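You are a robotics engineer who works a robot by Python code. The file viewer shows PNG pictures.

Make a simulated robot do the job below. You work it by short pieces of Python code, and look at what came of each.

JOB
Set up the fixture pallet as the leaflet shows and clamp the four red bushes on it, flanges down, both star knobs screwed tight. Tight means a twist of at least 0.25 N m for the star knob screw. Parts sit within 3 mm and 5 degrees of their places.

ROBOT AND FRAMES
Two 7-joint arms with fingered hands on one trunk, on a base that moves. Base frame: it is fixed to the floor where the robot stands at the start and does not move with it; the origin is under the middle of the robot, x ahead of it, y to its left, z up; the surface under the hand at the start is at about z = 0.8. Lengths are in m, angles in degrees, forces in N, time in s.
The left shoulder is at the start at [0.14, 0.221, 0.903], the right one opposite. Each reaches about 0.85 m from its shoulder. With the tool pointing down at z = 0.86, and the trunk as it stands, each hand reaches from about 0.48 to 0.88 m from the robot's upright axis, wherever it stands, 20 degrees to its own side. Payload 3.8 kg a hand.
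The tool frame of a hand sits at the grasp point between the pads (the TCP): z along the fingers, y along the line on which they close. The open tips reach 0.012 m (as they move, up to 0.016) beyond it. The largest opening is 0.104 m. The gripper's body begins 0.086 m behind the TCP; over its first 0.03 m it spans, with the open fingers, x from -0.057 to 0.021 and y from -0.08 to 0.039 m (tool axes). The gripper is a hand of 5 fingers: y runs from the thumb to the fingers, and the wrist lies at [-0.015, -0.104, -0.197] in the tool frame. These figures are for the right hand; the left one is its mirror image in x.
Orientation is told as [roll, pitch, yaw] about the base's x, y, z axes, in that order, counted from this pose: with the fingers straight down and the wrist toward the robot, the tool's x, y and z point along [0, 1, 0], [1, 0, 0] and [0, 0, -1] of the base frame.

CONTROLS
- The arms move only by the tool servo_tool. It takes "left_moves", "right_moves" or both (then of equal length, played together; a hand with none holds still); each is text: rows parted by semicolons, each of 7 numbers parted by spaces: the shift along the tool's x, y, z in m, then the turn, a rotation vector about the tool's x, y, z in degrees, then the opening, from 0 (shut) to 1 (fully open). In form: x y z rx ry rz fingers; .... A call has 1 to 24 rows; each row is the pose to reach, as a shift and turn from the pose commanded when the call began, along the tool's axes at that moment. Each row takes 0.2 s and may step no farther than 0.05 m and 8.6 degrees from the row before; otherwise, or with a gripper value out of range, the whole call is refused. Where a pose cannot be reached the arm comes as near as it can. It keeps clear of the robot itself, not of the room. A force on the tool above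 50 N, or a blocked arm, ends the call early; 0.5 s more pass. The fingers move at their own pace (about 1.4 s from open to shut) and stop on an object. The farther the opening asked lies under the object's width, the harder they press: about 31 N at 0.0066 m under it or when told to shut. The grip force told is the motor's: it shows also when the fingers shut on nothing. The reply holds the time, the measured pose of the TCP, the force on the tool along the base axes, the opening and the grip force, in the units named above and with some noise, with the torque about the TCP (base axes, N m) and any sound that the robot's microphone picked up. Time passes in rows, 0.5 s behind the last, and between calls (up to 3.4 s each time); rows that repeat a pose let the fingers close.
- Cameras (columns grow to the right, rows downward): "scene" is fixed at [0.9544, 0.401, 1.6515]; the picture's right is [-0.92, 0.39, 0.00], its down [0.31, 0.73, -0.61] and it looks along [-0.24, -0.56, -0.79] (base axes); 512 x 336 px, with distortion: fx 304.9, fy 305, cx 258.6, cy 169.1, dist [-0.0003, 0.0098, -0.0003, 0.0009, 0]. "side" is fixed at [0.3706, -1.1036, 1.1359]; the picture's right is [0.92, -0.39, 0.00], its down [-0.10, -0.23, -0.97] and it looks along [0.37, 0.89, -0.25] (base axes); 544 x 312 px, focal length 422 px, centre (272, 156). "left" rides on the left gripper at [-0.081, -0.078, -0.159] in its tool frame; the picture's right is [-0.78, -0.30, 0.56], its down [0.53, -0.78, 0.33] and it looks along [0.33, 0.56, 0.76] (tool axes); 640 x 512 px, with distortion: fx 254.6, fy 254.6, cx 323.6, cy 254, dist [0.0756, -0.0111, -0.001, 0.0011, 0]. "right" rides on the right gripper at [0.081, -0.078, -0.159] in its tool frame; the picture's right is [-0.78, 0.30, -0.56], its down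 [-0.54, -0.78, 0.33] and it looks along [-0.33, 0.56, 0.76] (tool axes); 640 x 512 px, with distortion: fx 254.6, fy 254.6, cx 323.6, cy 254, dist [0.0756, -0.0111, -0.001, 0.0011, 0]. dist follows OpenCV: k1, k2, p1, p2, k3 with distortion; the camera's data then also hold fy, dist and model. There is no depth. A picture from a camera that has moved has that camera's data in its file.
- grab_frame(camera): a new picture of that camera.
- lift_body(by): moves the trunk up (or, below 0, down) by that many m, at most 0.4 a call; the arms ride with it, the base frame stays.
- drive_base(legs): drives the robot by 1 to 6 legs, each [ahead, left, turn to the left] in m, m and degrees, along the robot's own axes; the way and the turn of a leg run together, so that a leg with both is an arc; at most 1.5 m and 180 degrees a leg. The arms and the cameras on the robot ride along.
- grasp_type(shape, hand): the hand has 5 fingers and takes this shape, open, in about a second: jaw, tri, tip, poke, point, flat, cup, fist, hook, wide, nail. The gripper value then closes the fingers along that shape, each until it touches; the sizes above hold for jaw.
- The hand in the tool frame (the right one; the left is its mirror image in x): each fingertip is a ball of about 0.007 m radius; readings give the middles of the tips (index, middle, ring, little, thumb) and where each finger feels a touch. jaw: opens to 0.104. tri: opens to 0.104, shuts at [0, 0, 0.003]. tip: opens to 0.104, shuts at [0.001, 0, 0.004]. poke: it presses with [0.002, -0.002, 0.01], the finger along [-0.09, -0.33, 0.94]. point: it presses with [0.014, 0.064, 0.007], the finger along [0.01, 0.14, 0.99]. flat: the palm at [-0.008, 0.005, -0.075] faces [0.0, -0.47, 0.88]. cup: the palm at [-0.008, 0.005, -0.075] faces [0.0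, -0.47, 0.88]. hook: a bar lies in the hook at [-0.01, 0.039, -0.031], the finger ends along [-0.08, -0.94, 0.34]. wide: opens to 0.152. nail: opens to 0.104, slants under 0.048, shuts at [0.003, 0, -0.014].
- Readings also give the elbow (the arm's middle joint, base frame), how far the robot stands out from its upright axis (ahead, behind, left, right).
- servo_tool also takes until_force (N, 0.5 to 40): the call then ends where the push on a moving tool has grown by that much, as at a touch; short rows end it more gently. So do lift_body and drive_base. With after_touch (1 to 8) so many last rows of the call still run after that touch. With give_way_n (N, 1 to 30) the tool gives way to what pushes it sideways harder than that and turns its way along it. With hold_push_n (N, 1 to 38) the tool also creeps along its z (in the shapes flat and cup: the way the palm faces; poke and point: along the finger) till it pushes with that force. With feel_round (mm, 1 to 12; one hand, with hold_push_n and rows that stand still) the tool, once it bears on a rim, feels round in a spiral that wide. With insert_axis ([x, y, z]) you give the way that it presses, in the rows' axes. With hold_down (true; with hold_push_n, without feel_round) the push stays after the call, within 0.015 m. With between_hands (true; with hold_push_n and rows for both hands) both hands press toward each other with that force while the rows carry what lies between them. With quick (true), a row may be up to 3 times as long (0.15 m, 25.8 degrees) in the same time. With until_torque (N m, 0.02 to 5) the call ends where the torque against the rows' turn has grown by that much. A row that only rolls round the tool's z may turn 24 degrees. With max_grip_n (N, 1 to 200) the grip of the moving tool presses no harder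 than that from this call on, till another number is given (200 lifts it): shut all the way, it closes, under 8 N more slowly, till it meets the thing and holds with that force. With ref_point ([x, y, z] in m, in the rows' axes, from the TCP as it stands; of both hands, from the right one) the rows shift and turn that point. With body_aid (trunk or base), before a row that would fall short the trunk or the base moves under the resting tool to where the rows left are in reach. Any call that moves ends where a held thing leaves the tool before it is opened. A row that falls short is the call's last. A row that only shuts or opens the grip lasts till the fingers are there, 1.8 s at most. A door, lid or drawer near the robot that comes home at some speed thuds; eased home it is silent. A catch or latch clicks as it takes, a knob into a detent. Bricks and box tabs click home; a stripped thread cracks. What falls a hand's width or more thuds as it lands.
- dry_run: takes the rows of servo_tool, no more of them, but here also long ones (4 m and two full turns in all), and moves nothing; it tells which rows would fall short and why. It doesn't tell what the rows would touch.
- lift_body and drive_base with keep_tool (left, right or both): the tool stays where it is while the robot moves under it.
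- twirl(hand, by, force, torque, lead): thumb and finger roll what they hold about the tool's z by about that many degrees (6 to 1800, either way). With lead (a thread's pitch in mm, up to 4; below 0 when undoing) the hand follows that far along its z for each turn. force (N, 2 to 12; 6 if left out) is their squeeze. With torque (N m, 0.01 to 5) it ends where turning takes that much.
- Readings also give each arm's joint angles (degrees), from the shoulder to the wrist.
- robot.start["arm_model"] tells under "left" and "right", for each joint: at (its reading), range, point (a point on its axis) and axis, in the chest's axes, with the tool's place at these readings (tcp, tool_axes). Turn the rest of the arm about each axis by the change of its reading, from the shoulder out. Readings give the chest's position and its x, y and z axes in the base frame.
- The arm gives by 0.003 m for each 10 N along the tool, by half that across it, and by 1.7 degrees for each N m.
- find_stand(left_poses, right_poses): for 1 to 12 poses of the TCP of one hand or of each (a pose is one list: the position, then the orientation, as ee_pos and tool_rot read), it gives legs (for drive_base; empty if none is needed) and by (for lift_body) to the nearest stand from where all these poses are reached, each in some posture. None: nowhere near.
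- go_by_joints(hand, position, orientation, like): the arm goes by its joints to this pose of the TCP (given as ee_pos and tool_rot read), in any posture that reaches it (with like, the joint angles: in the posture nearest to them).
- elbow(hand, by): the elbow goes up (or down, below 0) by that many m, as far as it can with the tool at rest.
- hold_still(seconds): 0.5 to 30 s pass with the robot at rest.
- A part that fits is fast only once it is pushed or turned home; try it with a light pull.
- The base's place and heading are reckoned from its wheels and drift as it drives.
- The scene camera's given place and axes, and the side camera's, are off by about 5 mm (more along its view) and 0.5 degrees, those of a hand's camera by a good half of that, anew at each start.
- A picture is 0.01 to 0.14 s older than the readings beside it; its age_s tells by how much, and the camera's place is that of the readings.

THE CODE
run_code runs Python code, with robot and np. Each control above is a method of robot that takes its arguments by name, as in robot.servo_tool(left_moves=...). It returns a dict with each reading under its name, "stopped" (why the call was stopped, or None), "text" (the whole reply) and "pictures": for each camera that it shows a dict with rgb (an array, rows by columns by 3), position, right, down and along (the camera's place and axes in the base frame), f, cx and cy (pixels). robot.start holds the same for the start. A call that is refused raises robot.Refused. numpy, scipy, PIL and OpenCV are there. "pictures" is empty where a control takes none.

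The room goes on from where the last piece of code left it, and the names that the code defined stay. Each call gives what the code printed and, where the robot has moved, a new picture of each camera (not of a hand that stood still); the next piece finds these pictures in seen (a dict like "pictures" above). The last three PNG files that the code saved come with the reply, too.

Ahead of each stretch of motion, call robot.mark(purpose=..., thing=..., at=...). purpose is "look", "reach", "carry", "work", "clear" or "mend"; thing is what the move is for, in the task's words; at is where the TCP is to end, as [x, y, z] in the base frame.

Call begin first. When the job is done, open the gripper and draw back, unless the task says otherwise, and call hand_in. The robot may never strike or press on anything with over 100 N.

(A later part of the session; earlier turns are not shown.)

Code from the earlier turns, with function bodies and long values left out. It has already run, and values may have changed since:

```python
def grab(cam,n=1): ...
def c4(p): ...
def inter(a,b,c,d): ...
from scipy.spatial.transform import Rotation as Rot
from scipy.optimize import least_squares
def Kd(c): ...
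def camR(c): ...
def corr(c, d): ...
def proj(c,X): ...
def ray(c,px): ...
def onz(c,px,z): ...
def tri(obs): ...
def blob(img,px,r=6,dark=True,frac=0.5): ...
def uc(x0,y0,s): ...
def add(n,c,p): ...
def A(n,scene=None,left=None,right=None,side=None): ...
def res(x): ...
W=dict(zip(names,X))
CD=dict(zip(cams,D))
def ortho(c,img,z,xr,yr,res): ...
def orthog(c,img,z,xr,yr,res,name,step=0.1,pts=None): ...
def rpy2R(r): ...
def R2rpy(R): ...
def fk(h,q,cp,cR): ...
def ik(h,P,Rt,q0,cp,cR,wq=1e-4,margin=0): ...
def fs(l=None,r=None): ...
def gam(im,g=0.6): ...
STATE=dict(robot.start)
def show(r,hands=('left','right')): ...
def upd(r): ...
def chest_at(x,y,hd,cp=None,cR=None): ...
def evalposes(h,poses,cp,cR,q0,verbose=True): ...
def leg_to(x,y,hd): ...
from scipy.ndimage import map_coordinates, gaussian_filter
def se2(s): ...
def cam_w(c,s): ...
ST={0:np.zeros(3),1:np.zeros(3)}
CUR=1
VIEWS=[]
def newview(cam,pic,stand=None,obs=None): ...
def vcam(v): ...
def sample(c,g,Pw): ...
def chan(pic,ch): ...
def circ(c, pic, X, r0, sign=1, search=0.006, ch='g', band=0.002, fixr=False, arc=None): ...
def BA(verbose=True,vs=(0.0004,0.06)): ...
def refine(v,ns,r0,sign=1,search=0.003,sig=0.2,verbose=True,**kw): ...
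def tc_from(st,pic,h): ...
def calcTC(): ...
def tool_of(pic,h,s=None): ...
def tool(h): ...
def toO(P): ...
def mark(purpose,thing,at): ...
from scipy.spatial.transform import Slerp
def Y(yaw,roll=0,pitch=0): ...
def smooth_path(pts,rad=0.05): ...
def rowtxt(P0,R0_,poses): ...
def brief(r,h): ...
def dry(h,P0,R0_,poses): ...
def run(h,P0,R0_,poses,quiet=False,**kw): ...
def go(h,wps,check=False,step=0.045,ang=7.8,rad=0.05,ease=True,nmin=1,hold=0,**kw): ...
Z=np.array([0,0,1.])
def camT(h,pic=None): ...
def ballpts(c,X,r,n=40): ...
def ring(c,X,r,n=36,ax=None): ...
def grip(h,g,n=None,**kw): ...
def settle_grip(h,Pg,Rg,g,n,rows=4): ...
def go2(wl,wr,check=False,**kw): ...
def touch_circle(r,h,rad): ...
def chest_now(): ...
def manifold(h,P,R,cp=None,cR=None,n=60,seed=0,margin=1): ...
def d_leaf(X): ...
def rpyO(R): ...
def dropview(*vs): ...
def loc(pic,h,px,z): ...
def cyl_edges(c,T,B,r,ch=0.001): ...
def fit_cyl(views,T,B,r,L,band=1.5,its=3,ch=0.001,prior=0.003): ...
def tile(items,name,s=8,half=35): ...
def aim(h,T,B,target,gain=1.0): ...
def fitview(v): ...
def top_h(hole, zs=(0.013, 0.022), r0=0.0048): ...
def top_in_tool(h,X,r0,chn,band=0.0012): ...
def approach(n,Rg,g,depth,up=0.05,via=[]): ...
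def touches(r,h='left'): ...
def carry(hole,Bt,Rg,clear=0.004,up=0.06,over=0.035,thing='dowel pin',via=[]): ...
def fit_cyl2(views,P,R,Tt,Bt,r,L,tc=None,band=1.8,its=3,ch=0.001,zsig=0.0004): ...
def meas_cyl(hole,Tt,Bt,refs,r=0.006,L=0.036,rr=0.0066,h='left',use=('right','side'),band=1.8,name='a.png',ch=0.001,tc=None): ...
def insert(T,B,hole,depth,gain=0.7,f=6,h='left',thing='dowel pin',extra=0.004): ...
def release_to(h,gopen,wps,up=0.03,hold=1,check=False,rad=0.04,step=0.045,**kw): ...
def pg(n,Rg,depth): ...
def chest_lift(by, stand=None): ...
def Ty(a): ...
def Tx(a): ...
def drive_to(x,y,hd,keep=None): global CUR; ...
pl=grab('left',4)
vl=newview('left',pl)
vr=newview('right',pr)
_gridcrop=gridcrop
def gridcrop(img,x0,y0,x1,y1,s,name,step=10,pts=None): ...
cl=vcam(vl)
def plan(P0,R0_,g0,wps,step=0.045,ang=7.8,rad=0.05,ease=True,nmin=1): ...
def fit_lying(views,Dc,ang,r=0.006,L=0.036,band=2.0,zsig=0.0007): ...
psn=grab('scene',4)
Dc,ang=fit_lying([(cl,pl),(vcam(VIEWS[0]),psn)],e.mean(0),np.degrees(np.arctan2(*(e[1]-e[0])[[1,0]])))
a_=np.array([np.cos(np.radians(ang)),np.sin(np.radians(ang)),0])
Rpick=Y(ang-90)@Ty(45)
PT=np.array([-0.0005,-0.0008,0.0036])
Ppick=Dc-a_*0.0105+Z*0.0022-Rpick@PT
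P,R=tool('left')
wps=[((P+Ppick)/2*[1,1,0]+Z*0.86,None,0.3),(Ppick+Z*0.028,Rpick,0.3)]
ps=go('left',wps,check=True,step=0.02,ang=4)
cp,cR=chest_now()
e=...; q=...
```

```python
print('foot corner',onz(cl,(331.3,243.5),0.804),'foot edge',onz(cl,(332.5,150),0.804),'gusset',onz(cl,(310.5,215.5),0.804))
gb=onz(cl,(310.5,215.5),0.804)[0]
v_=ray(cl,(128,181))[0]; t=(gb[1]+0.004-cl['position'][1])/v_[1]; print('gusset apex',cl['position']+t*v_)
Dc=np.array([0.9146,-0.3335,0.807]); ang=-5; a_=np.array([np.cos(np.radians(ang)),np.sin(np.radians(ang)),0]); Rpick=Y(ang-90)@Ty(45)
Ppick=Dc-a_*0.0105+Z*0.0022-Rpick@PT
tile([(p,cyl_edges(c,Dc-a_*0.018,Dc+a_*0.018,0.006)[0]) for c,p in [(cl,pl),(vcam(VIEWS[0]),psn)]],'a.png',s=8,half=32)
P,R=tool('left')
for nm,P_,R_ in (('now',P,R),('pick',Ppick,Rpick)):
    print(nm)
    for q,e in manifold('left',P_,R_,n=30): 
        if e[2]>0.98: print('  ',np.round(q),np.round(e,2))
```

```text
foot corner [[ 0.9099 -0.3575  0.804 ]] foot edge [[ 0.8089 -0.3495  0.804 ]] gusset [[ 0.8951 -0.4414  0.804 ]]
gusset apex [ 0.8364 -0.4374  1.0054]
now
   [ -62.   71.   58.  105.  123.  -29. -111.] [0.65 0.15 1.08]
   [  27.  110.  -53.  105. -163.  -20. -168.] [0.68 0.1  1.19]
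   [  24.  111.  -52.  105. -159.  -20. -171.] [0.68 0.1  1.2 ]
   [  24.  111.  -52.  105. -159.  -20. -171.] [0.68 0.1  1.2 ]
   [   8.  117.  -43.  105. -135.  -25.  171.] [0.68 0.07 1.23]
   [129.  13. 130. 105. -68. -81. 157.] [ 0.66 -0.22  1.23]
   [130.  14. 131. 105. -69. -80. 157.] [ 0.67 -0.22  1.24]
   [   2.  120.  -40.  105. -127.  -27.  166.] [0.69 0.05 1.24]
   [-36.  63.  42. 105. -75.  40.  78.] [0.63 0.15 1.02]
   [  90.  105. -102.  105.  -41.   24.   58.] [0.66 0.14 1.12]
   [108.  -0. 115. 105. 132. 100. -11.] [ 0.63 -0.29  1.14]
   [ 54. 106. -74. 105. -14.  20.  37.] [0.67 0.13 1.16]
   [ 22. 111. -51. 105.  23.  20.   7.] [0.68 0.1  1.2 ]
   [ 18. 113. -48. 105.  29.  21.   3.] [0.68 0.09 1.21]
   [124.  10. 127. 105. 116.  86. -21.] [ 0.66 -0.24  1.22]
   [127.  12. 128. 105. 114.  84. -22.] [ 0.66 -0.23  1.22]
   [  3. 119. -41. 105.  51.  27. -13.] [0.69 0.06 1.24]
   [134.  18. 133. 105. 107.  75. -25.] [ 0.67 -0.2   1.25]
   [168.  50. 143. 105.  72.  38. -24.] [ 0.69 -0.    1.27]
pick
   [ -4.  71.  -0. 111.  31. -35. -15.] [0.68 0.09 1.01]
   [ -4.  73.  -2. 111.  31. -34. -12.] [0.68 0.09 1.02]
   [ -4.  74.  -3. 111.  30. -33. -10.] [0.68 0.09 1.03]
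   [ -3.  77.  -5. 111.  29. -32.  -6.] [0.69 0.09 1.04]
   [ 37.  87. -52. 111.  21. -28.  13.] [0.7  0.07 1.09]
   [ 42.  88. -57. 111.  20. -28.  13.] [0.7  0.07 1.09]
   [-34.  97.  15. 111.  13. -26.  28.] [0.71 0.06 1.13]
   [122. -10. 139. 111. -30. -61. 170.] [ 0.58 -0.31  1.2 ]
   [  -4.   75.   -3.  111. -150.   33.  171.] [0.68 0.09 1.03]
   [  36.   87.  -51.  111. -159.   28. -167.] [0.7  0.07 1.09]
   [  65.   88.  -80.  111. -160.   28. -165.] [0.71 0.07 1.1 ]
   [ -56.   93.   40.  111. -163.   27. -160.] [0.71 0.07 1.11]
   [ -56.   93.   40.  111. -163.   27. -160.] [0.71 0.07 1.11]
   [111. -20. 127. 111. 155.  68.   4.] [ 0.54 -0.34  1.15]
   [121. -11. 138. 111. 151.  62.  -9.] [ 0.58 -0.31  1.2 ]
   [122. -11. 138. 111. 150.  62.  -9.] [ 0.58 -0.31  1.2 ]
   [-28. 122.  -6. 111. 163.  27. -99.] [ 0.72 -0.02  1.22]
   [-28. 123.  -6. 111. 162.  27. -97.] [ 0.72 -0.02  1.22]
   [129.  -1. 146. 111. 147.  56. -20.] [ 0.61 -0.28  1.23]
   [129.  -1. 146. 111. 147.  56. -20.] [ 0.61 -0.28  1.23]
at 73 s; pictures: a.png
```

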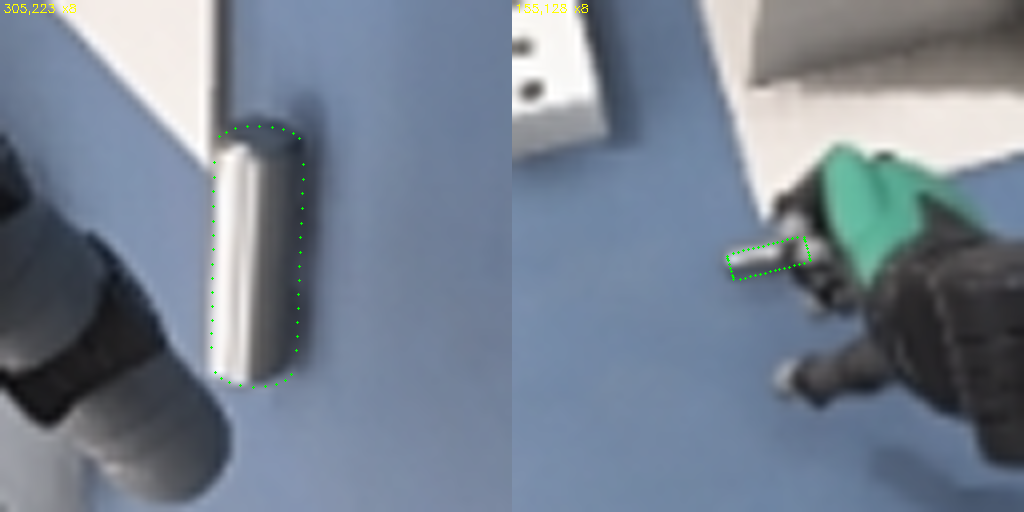

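```python
mark('mend','fallen dowel pin',Ppick+Z*0.03)
r=upd(robot.elbow(hand='left',by=-0.09)); brief(r,'left')
P,R=tool('left'); wps=[((P+Ppick)/2*[1,1,0]+Z*0.875,None,0.21),(Ppick+Z*0.035+[0,0.0015,0],Rpick,0.21)]
ps=go('left',wps,check=True,step=0.018,ang=3.5)
cp,cR=chest_now(); q=np.array(STATE['left_joint angles'])
for P_,R_,g in ps:
    q,e=ik('left',P_,R_,q,cp,cR); pts=fk('left',q,cp,cR)[2]; print(np.round(P_,3),'e %.1f'%(e*1000),np.round(q),np.round(pts[3],2))
```

```text
t=75.2 stop=None P=[ 0.9115 -0.2496  0.8473] rpy=[  45.3   -0.1 -121.1] F=[0.1, -0.2, 0.7] T=[0.03, -0.03, -0.02] gap=0.0229 gf=0.0 q=[126.0, 110.6, -128.1, 105.1, 116.8, -32.0, -107.7] elb=[0.6382, 0.1567, 1.0657]
11 rows; every row is in reach
left fingertips at the last pose, as now bent (base frame): [[0.909, -0.338, 0.842], [0.88, -0.312, 0.886], [0.886, -0.309, 0.903], [0.89, -0.308, 0.916], [0.91, -0.297, 0.844]]
[ 0.911 -0.254  0.85 ] e 0.0 [ 126.  110. -128.  106.  114.  -31. -103.] [0.64 0.15 1.06]
[ 0.91  -0.263  0.856] e 0.0 [ 123.  109. -125.  108.  106.  -27.  -92.] [0.65 0.15 1.07]
[ 0.909 -0.273  0.862] e 0.0 [ 121.  107. -124.  110.   96.  -25.  -79.] [0.65 0.14 1.08]
[ 0.908 -0.284  0.865] e 0.0 [ 120.  105. -123.  112.   84.  -24.  -64.] [0.66 0.14 1.08]
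[ 0.906 -0.295  0.865] e 0.0 [ 122.  103. -126.  113.   71.  -24.  -49.] [0.67 0.13 1.08]
[ 0.905 -0.306  0.863] e 0.0 [ 125.  101. -129.  114.   58.  -25.  -33.] [0.67 0.12 1.08]
[ 0.904 -0.316  0.858] e 0.0 [ 127.   98. -133.  114.   47.  -26.  -19.] [0.68 0.11 1.09]
[ 0.903 -0.323  0.853] e 0.0 [ 128.   95. -135.  114.   38.  -28.   -8.] [0.69 0.1  1.09]
[ 0.902 -0.328  0.85 ] e 0.0 [ 127.   93. -135.  114.   33.  -29.   -0.] [0.7  0.09 1.1 ]
[ 0.902 -0.331  0.848] e 0.0 [ 126.   92. -135.  114.   31.  -30.    3.] [0.7  0.09 1.1 ]
[ 0.902 -0.332  0.847] e 0.0 [ 126.   91. -136.  114.   30.  -30.    5.] [0.7  0.08 1.1 ]
at 75 s; pictures: scene, side
```

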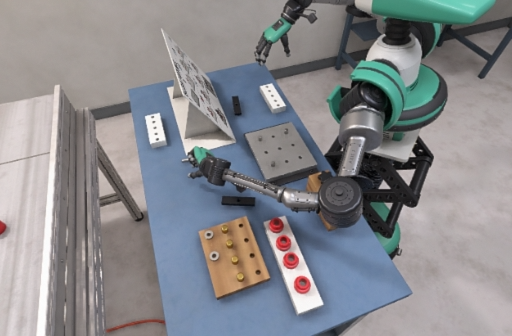

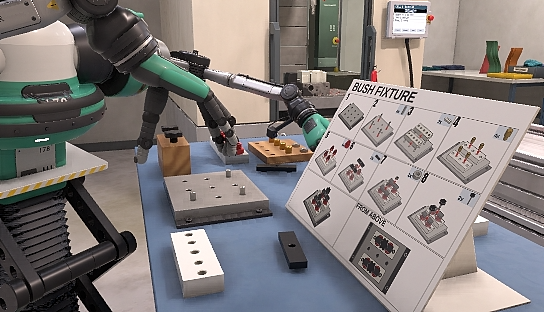

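```python
wps=[((P+Ppick)/2*[1,1,0]+Z*0.868,None,0.21),(Ppick+Z*0.03+[0,0.0015,0],Rpick,0.21)]
r=go('left',wps,step=0.018,ang=3.5); print(r['left_fingertips'])
pl=grab('left',4); psn=grab('scene',4); cl=cam_w(corr(pl,CD['left']),ST[CUR])
tile([(p,cyl_edges(c,Dc-a_*0.018,Dc+a_*0.018,0.006)[0]) for c,p in [(cl,pl),(vcam(VIEWS[0]),psn)]],'a.png',s=8,half=45)
```

```text
t=77.6 stop=None P=[ 0.9016 -0.3302  0.841 ] rpy=[ 45.  -0. -95.] F=[-0.1, 0.5, -0.6] T=[0.03, 0.0, -0.02] gap=0.0198 gf=0.1 q=[118.4, 91.0, -129.4, 114.0, 28.0, -29.2, 6.9] elb=[0.6993, 0.0959, 1.1036]
   | left joints allow a turn about the tool's z of: [0.0, 0.0]
[[0.0003, 0.0186, 0.0047], [0.0094, -0.0026, -0.0488], [0.0248, -0.0076, -0.0546], [0.0367, -0.0077, -0.062], [0.0002, -0.0186, 0.003]]
at 78 s; pictures: scene, left, side, a.png
```

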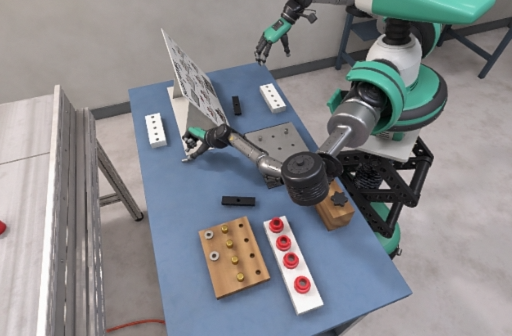

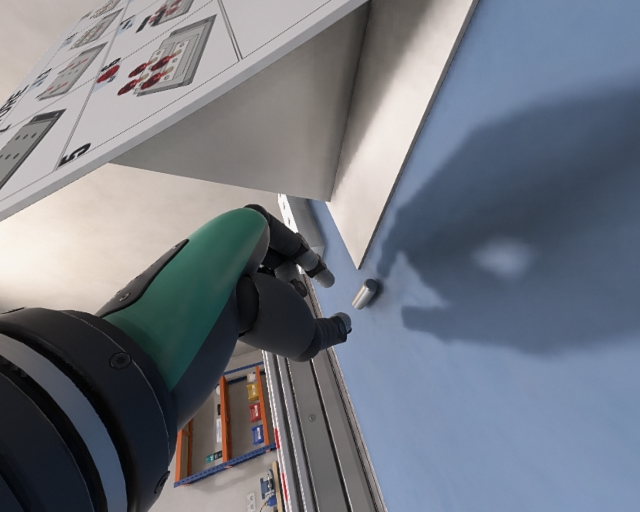

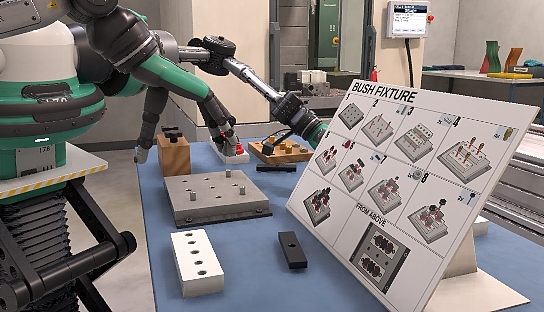

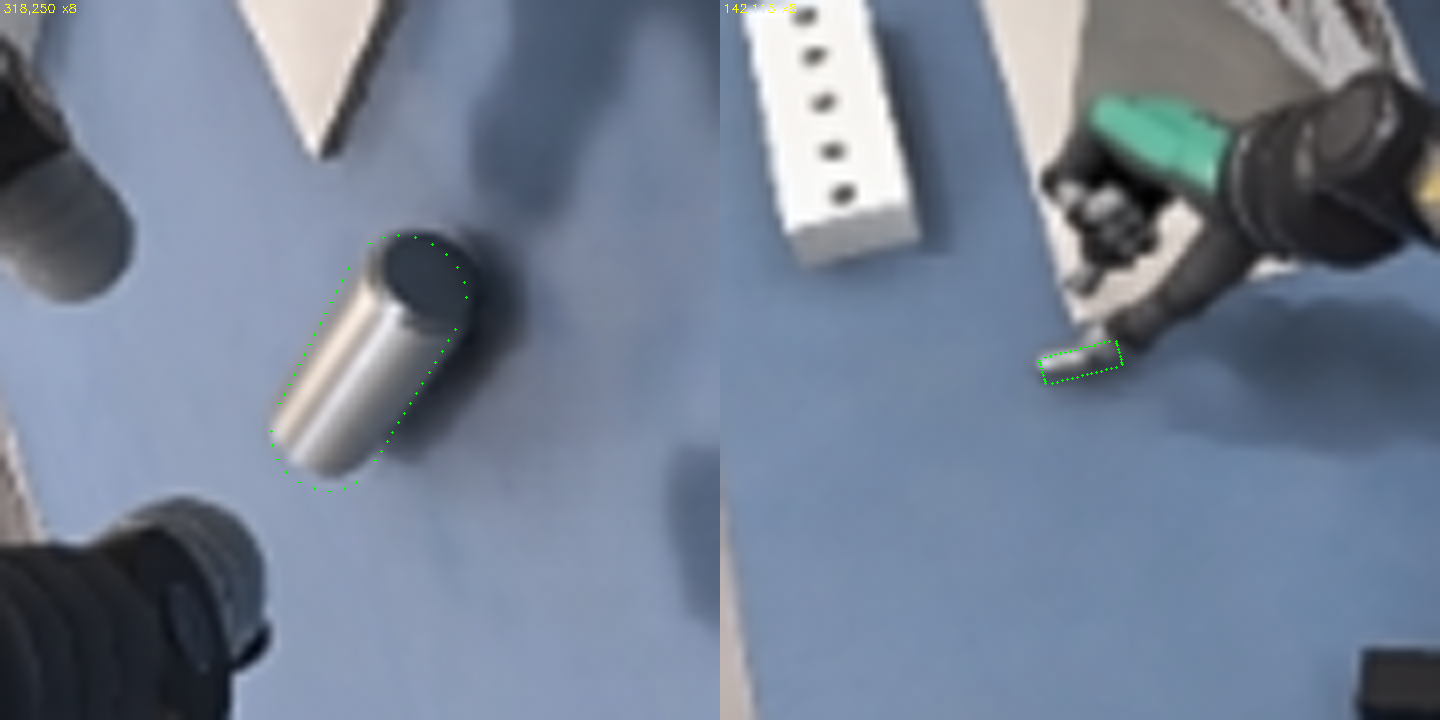

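```python
cl0=vcam(vl)
N=tri([(cl,(371.2,285.0)),(cl0,(337.6,239.4))]); print('near face',N, onz(cl,(371.2,285.0),0.8065))
Fe=tri([(cl,(358.3,303.6)),(cl0,(335.9,268.8))]); print('far',Fe,np.linalg.norm(Fe-N),np.degrees(np.arctan2(*(Fe-N)[[1,0]])))
Dc=N+a_*0.018; 
tile([(p,cyl_edges(c,Dc-a_*0.018,Dc+a_*0.018,0.006)[0]) for c,p in [(cl,pl),(cl0,vl['pic'])]],'a.png',s=10,half=28)
print(Dc)
```

```text
near face [ 0.8956 -0.3305  0.8064] [[ 0.8948 -0.33    0.8065]]
far [ 0.9331 -0.3368  0.806 ] 0.03802563140991803 -9.54868439542459
[ 0.9136 -0.3321  0.8064]
at 78 s; pictures: a.png
```

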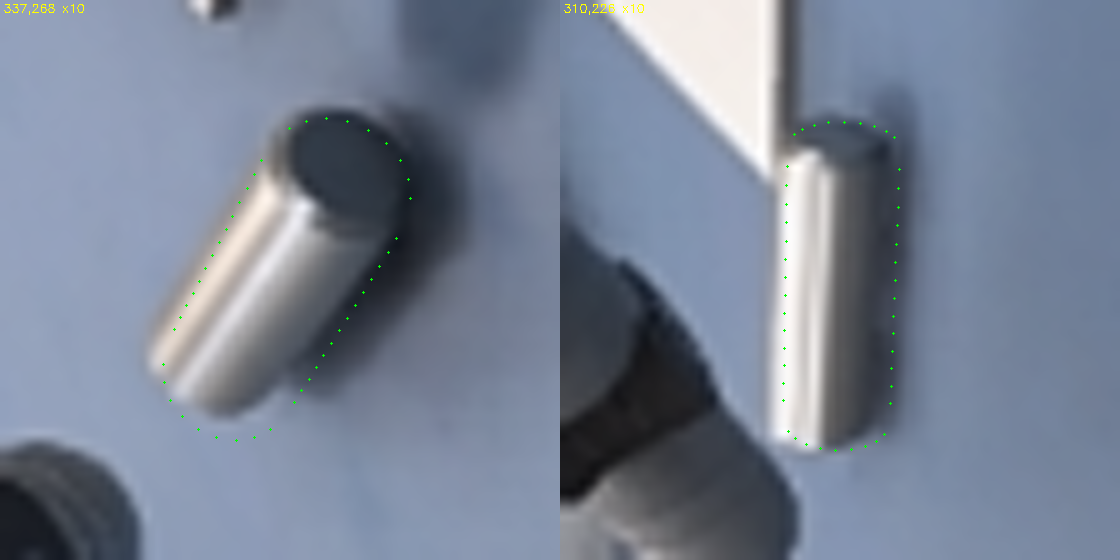

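```python
ang=-8.5; a_=np.array([np.cos(np.radians(ang)),np.sin(np.radians(ang)),0]); Rpick=Y(ang-90)@Ty(45)
N=np.array([0.8958,-0.3312,0.8067]); Dc=N+a_*0.018
tile([(p,cyl_edges(c,Dc-a_*0.018,Dc+a_*0.018,0.006)[0]) for c,p in [(cl,pl),(cl0,vl['pic'])]],'b.png',s=10,half=28)
Ppick=N+a_*0.008+Z*0.0022-Rpick@PT+np.array([0,0.0005,0])
P,R=tool('left')
mark('mend','fallen dowel pin',Ppick)
poses=[(Ppick+Z*z,Rpick,0.21) for z in (0.024,0.018,0.012,0.007,0.003,0.0,-0.002,-0.004)]
r=run('left',P,R,poses,until_force=2.0); P,R=tool('left'); print((P-Ppick)*1000,r['left_fingertips'])
pl=grab('left',4); cl=cam_w(corr(pl,CD['left']),ST[CUR])
tile([(pl,cyl_edges(cl,Dc-a_*0.018,Dc+a_*0.018,0.006)[0])],'a.png',s=10,half=45)
print('dowel point in tool',R.T@(N+a_*0.008-P)*1000)
```

```text
t=80.0 stop=stopped in row 8 (left hand): the force on the tool changed by as much as was asked; the commanded pose now lies on the row's line, as far along as the tool got P=[ 0.9045 -0.3324  0.8107] rpy=[ 45.    0.1 -98.4] F=[0.8, -0.3, 0.6] T=[0.01, 0.01, 0.0] gap=0.0213 gf=0.0 q=[114.5, 88.5, -130.8, 110.4, 21.1, -22.9, 12.5] elb=[0.7056, 0.0839, 1.1034]
   | left_touch: [[-0.0036, 0.0195, 0.0112], -, -, -, -]
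   | left joints allow a turn about the tool's z of: [0.0, 0.0]
   | stopped in row 8 (left hand): the force on the tool changed by as much as was asked; the commanded pose now lies on the row's line, as far along as the tool got
[ 3.0411 -0.0949 -1.0624] [[-0.0002, 0.0175, 0.004], [0.0092, -0.0028, -0.0468], [0.0248, -0.0076, -0.0546], [0.0367, -0.0077, -0.062], [0.0002, -0.0186, 0.003]]
dowel point in tool [-3.3904  0.0561  2.3176]
at 80 s; pictures: scene, left, side, b.png, a.png
```

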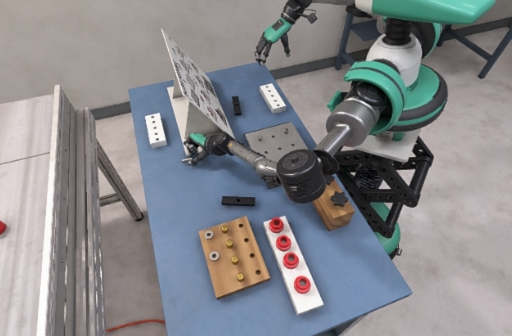

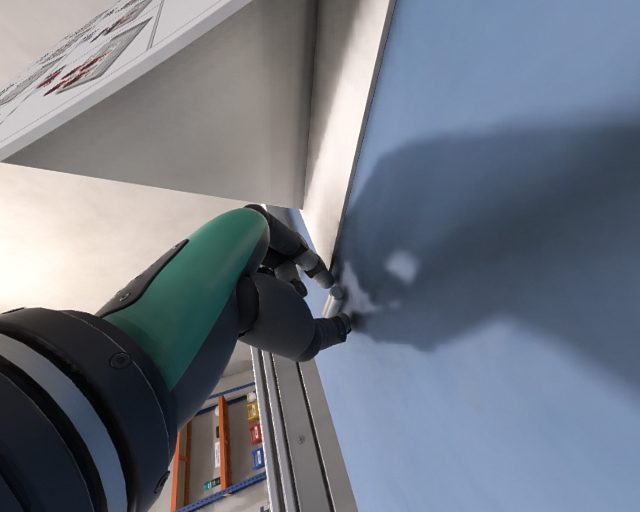

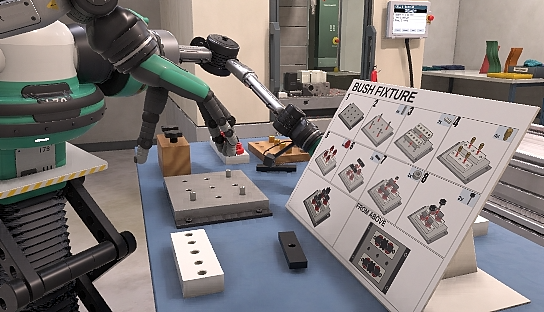

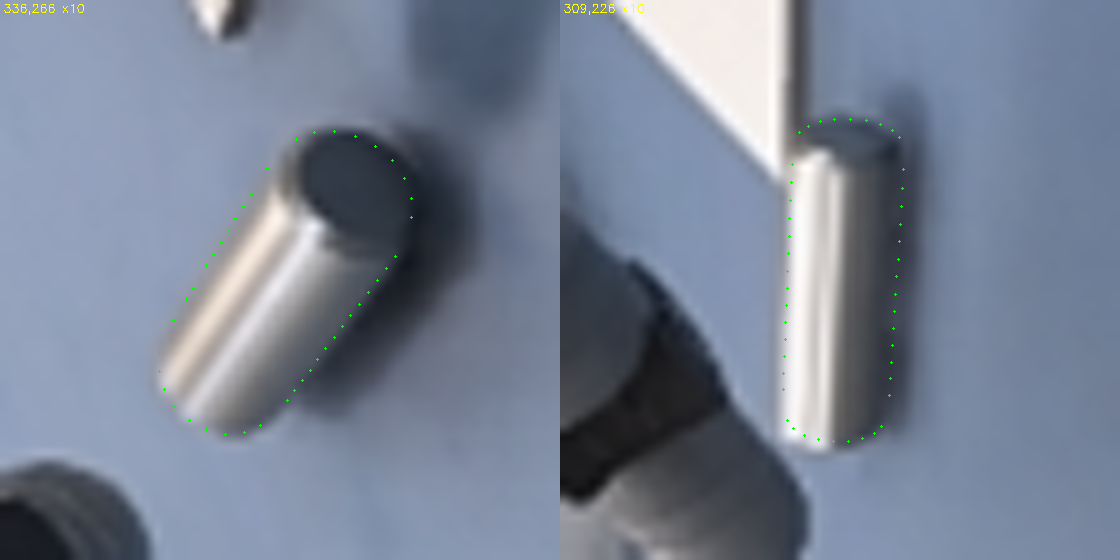

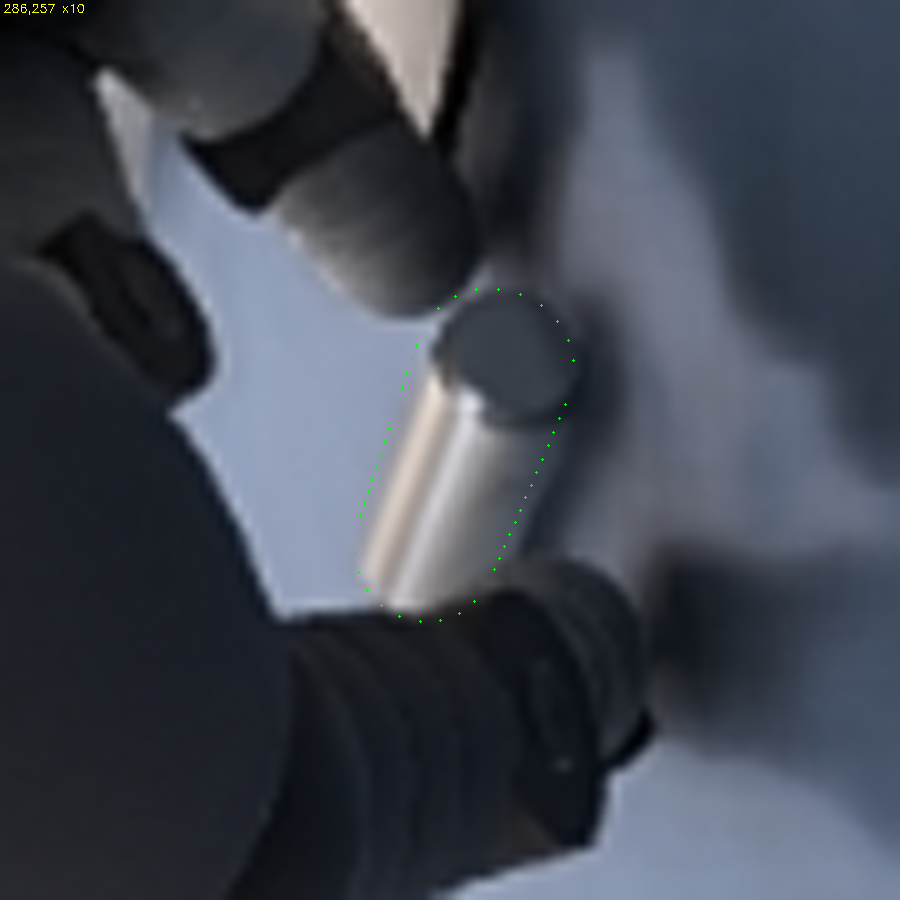

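```python
r=grip('left',0.0,5)
P,R=tool('left')
tc=touches(r); print(tc)
pl=grab('left',3); gridcrop(pl['rgb'],290,255,370,335,7,'a.png')
if len(tc)==2 and r['left_finger_gap']>0.002:
    r=run('left',P,R,[(P+Z*z,R,0) for z in (0.002,0.005,0.008,0.008)]); print(r['left_fingertips'])
    pl=grab('left',3); gridcrop(pl['rgb'],290,255,370,335,7,'b.png')
```

```text
t=80.7 stop=None P=[ 0.9044 -0.3328  0.8114] rpy=[ 45.1   0.1 -98.4] F=[0.0, -0.4, 1.1] T=[-0.03, 0.03, 0.0] gap=0.0057 gf=1.6 q=[114.5, 88.5, -130.8, 110.4, 21.1, -22.9, 12.4] elb=[0.7056, 0.0839, 1.1034]
   | left_mean force: [-0.17, -0.07, 1.3]
   | left_touch: [[-0.0017, 0.0113, 0.0095], -, -, -, [-0.0017, -0.0048, 0.0055]]
   | right_mean force: [0.15, 0.36, -0.02]
   | left joints allow a turn about the tool's z of: [0.0, 0.0]
   tips [[-0.0013, 0.0115, 0.0049], [0.0092, -0.0028, -0.0468], [0.0248, -0.0076, -0.0546], [0.0367, -0.0077, -0.062], [-0.0003, -0.012, 0.0042]]
[[-0.0017  0.0113  0.0095]
 [-0.0017 -0.0048  0.0055]]
t=82.0 stop=None P=[ 0.9039 -0.3327  0.8198] rpy=[ 45.1   0.1 -98.4] F=[-0.7, 0.2, 1.8] T=[-0.01, -0.02, -0.02] gap=0.0 gf=2.6 q=[115.2, 89.3, -130.0, 111.0, 24.4, -23.6, 8.8] elb=[0.7028, 0.0859, 1.1036]
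   | left_touch: [[-0.0028, 0.0019, 0.0056], -, -, -, -]
   | left joints allow a turn about the tool's z of: [0.0, 0.0]
[[-0.0019, 0.0055, 0.0035], [0.0093, -0.0021, -0.0527], [0.0252, -0.0058, -0.0613], [0.0359, -0.007, -0.0671], [0.0006, -0.0065, 0.0015]]
at 82 s; pictures: scene, left, side, a.png, b.png
```

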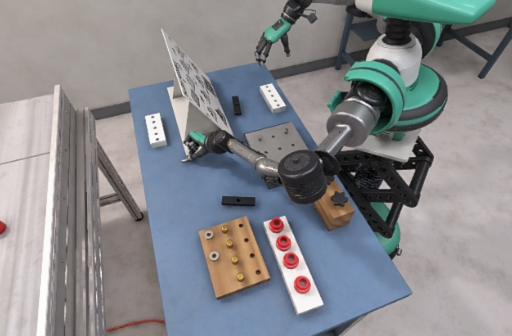

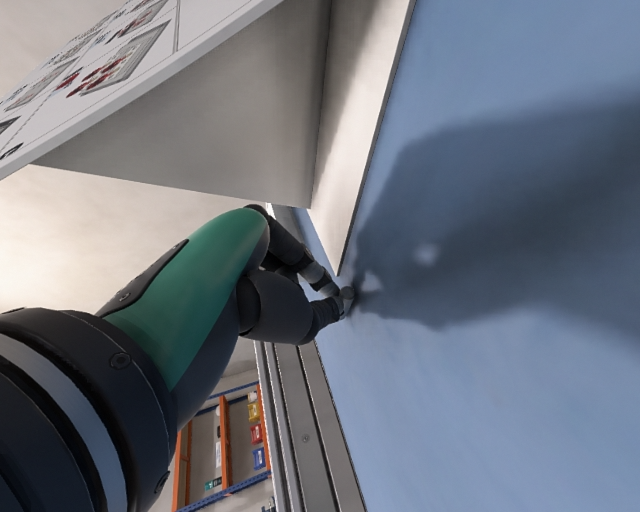

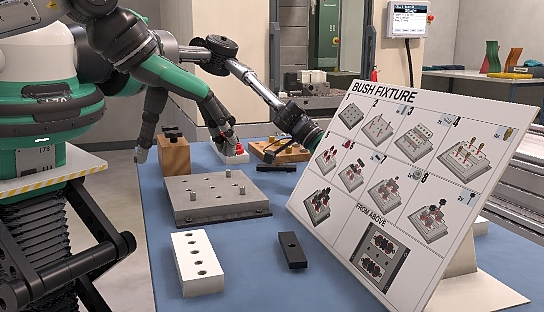

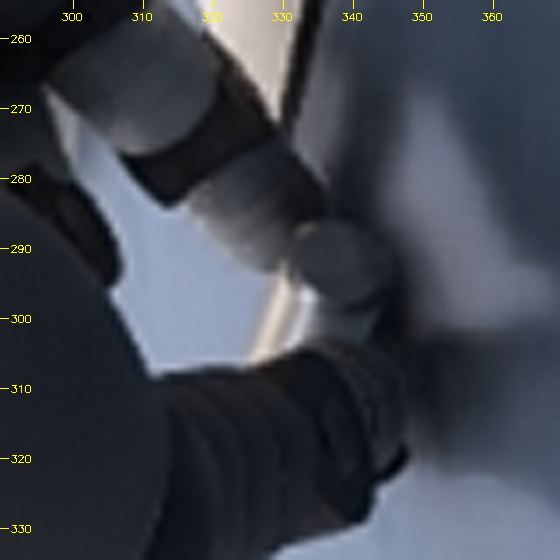

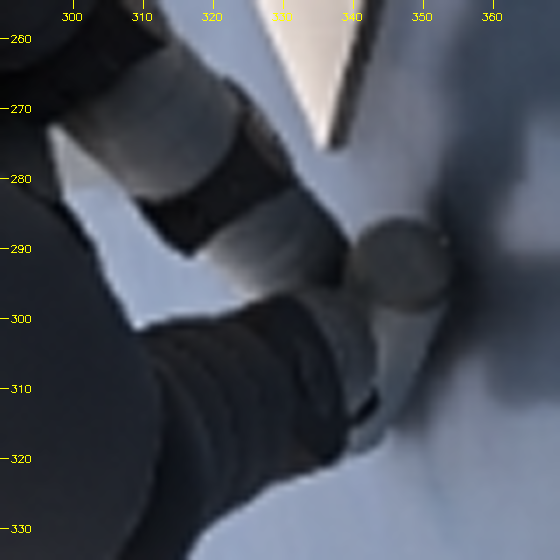

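```python
P,R=tool('left')
mark('mend','fallen dowel pin',Ppick)
r=run('left',P,R,[(P+Z*0.004,R,0.0),(P+Z*0.006,R,0.21),(P+Z*0.006,R,0.21),(P+Z*0.004,R,0.21)])
pl=grab('left',4); cl=cam_w(corr(pl,CD['left']),ST[CUR])
tile([(pl,cyl_edges(cl,Dc-a_*0.018,Dc+a_*0.018,0.006)[0])],'a.png',s=10,half=45); print(r['left_fingertips'])
```

```text
t=83.2 stop=None P=[ 0.9024 -0.3327  0.8225] rpy=[ 45.    0.2 -98.4] F=[-0.1, -1.1, -0.5] T=[-0.03, -0.03, -0.01] gap=0.0237 gf=0.1 q=[115.4, 89.8, -129.5, 111.5, 25.9, -24.1, 7.3] elb=[0.7015, 0.0915, 1.1019]
   | left joints allow a turn about the tool's z of: [0.0, 0.0]
[[0.0009, 0.0169, 0.0042], [0.0098, -0.0034, -0.0469], [0.0252, -0.0065, -0.0562], [0.0371, -0.0077, -0.062], [0.0006, -0.0188, 0.0023]]
at 83 s; pictures: scene, left, side, a.png
```

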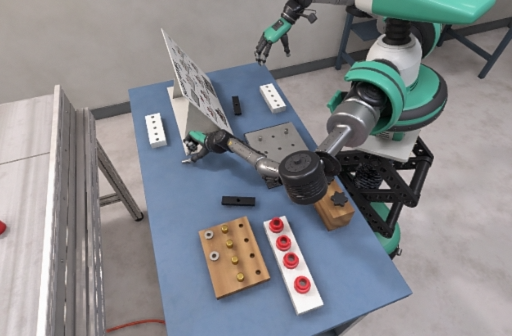

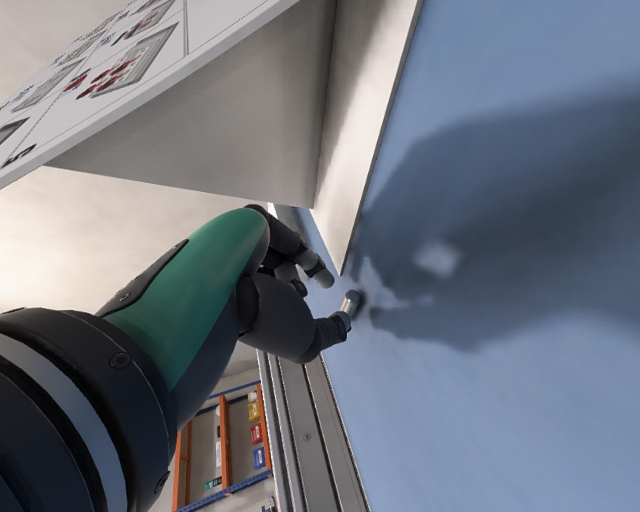

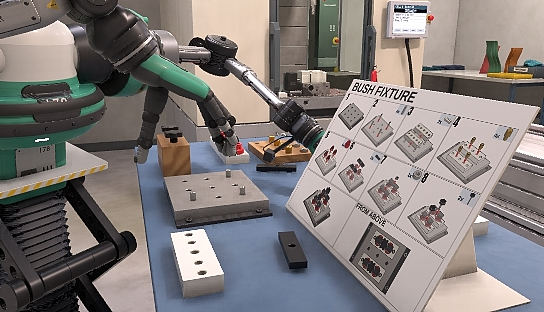

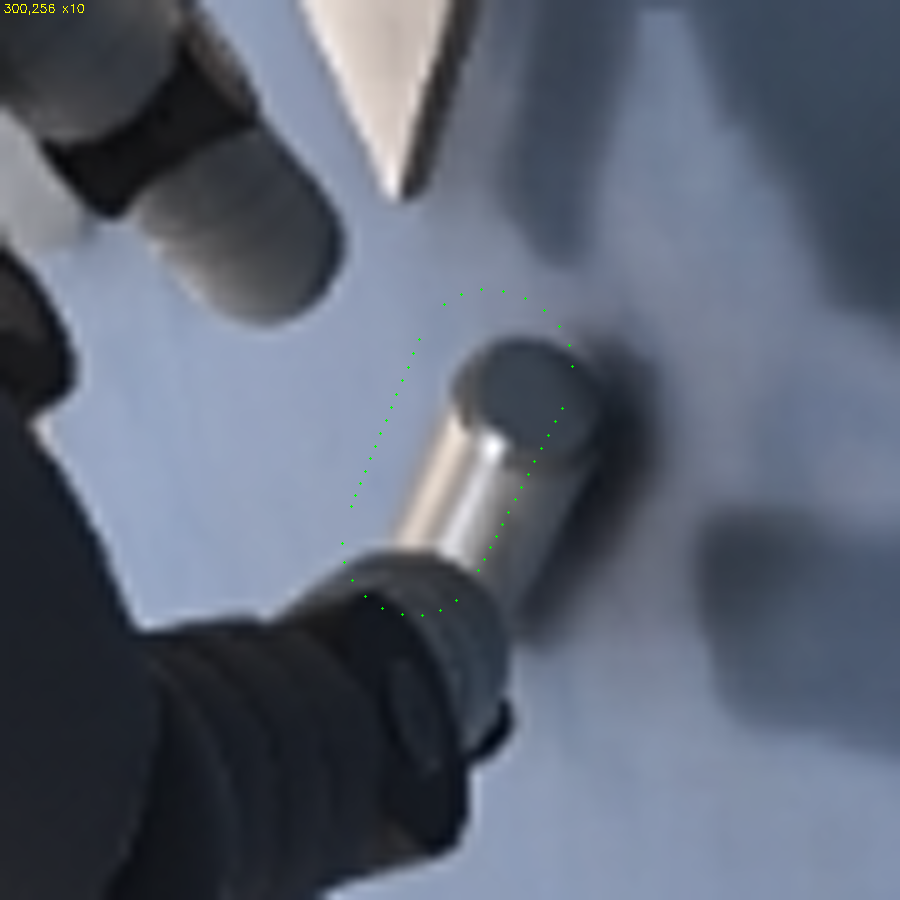

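```python
pl2=grab('left',4); cl=cam_w(corr(pl2,CD['left']),ST[CUR]); print(np.abs(pl2['f32']-pl['f32'])[280:320,330:370].max())
N=onz(cl,(352.0,295.5),0.8067)[0]; print(N); Dc=N+a_*0.018
psn=grab('scene',4)
tile([(pl2,cyl_edges(cl,Dc-a_*0.018,Dc+a_*0.018,0.006)[0]),(psn,cyl_edges(vcam(VIEWS[0]),Dc-a_*0.018,Dc+a_*0.018,0.006)[0])],'a.png',s=10,half=35)
```

```text
6.5
[ 0.896  -0.3266  0.8067]
at 83 s; pictures: a.png
```

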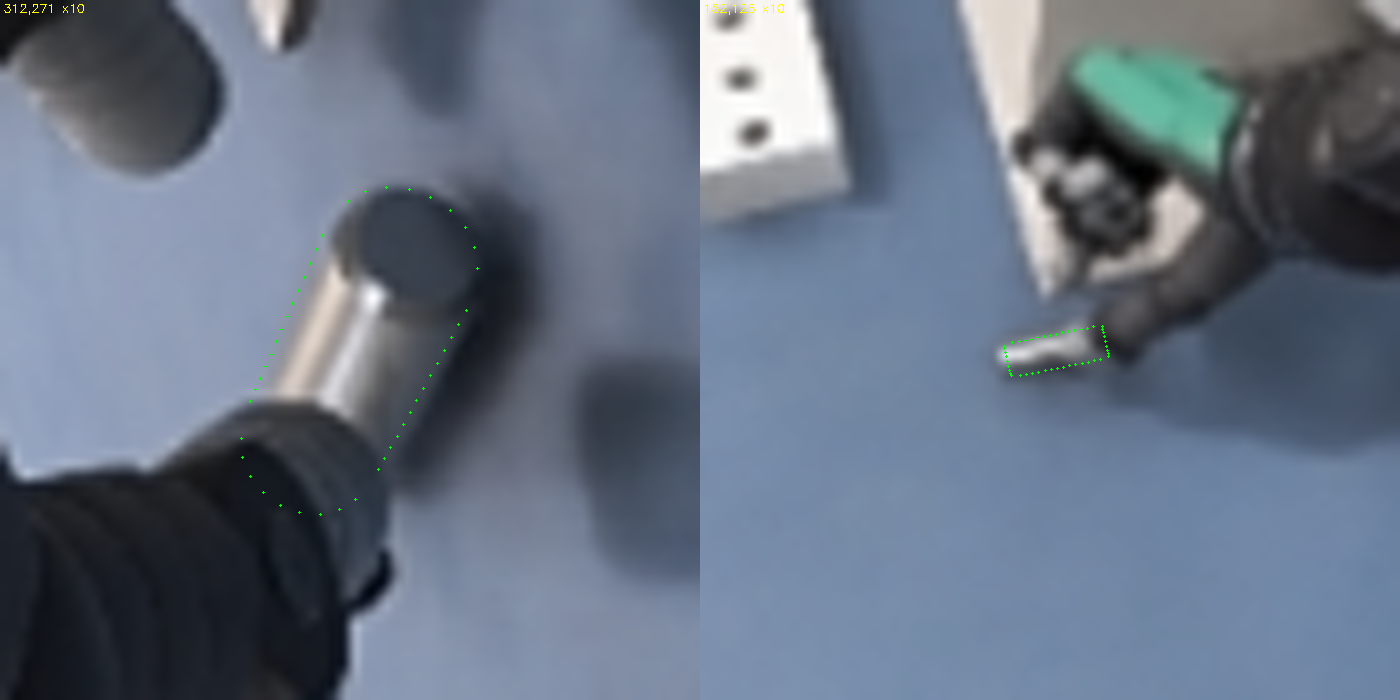

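```python
N[2]=0.806
P,R=tool('left'); Rpick2=Rpick@Tx(1.5)
print('thumb lower by',(Rpick2@np.array([0,-0.012,0]))[2]-(Rpick2@np.array([0,0.012,0]))[2])
if (Rpick2@np.array([0,-0.012,0]))[2]>0: Rpick2=Rpick@Tx(-1.5)
Ppick=N+a_*0.0075+Z*0.0015-Rpick2@PT
poses=[(Ppick+Z*z,Rpick2,0.21) for z in (0.010,0.006,0.003,0.0,-0.002,-0.004)]
r=run('left',P,R,poses,until_force=3.0); P,R=tool('left'); print((P-Ppick)*1000,r['left_fingertips'])
print('dowel point in tool',R.T@(N+a_*0.008-P)*1000)
r=run('left',P,R,[(P,R,0.0)]*5,max_grip_n=8); print(r['left_fingertips'])
pl=grab('left',3); gridcrop(pl['rgb'],290,255,370,335,7,'a.png')
```

```text
thumb lower by 0.0004442375438224038
t=85.1 stop=stopped in row 6 (left hand): the force on the tool changed by as much as was asked; the commanded pose now lies on the row's line, as far along as the tool got P=[ 0.9013 -0.3292  0.8105] rpy=[ 45.1  -1.2 -99.9] F=[-0.4, -0.4, 2.1] T=[-0.02, -0.02, -0.01] gap=0.0201 gf=5.1 q=[113.7, 90.3, -130.4, 110.6, 19.5, -20.0, 12.5] elb=[0.7001, 0.0925, 1.1022]
   | left_touch: [[-0.0031, 0.013, 0.0096], -, -, -, [-0.0035, -0.0124, 0.0098]]
   | left joints allow a turn about the tool's z of: [0.0, 0.0]
   | stopped in row 6 (left hand): the force on the tool changed by as much as was asked; the commanded pose now lies on the row's line, as far along as the tool got
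[ 0.1908 -1.1519  0.0417] [[-0.0009, 0.0136, 0.0029], [0.0095, -0.0042, -0.0495], [0.0246, -0.0064, -0.0575], [0.0362, -0.0066, -0.0644], [-0.0006, -0.0131, 0.0016]]
dowel point in tool [-1.5013 -1.9666  4.7468]
t=86.4 stop=None P=[ 0.9008 -0.329   0.8106] rpy=[ 45.1  -1.2 -99.9] F=[-0.1, 0.1, 1.5] T=[-0.03, 0.01, -0.01] gap=0.0126 gf=7.4 q=[113.7, 90.3, -130.4, 110.7, 19.6, -20.0, 12.4] elb=[0.7018, 0.0933, 1.1036]
   | left_mean force: [-0.03, -0.14, 2.38]
   | left_touch: [[-0.0021, 0.0064, 0.0055], -, -, -, [-0.0014, -0.0051, 0.0037]]
   | right_mean force: [-0.23, 0.06, -0.33]
   | left joints allow a turn about the tool's z of: [0.0, 0.0]
[[-0.0013, 0.0112, 0.0032], [0.008, -0.0016, -0.058], [0.0256, -0.0045, -0.0646], [0.0371, -0.0049, -0.0697], [-0.0009, -0.0109, 0.0019]]
at 86 s; pictures: scene, left, side, a.png
```

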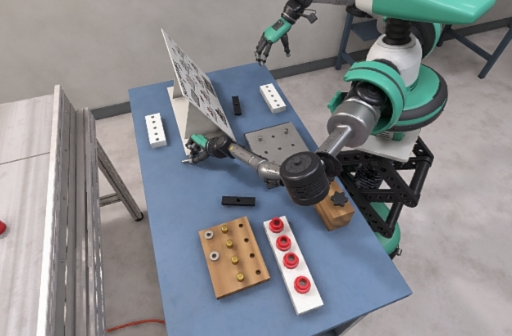

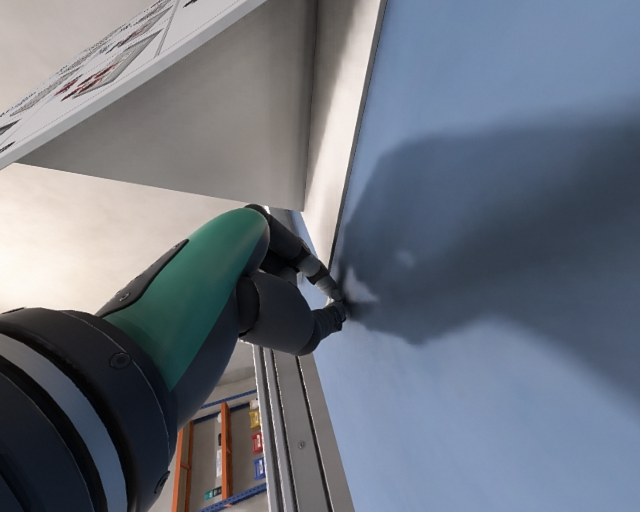

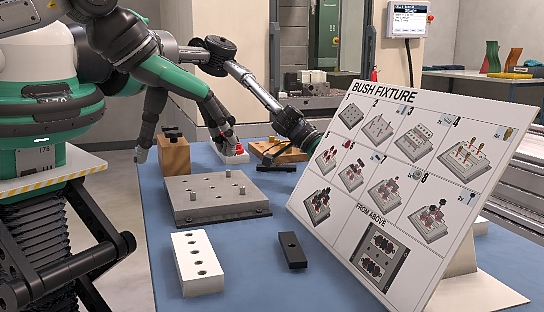

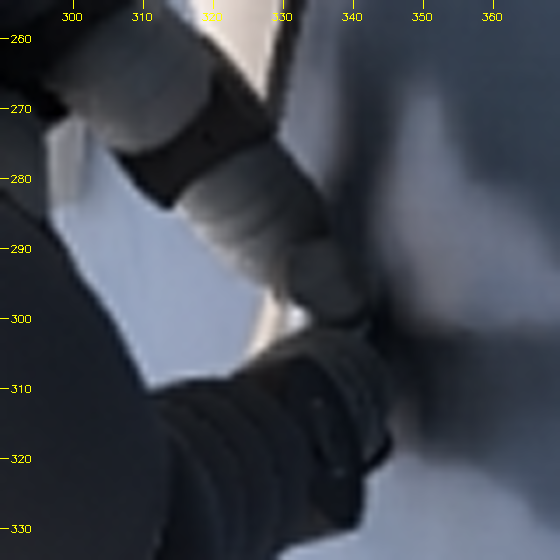

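```python
P,R=tool('left')
r=run('left',P,R,[(P+Z*z,R,0) for z in (0.002,0.005,0.009,0.009)]); print(r['left_fingertips'])
pl=grab('left',3); gridcrop(pl['rgb'],290,255,370,335,7,'b.png')
psn=grab('scene',3); gridcrop(psn['rgb'],160,125,230,185,10,'a.png')
```

```text
t=87.7 stop=None P=[ 0.8998 -0.3287  0.8182] rpy=[ 45.2  -1.2 -99.9] F=[0.0, -0.2, -0.5] T=[-0.03, 0.02, 0.03] gap=0.0099 gf=3.7 q=[114.0, 91.3, -129.1, 111.5, 23.8, -20.7, 7.8] elb=[0.6989, 0.096, 1.1016]
   | left joints allow a turn about the tool's z of: [0.0, 0.0]
[[-0.001, 0.0074, 0.0033], [0.0082, -0.0032, -0.0564], [0.0255, -0.0066, -0.063], [0.0375, -0.0067, -0.0677], [0.0, -0.0078, 0.0012]]
at 88 s; pictures: scene, left, side, b.png, a.png
```

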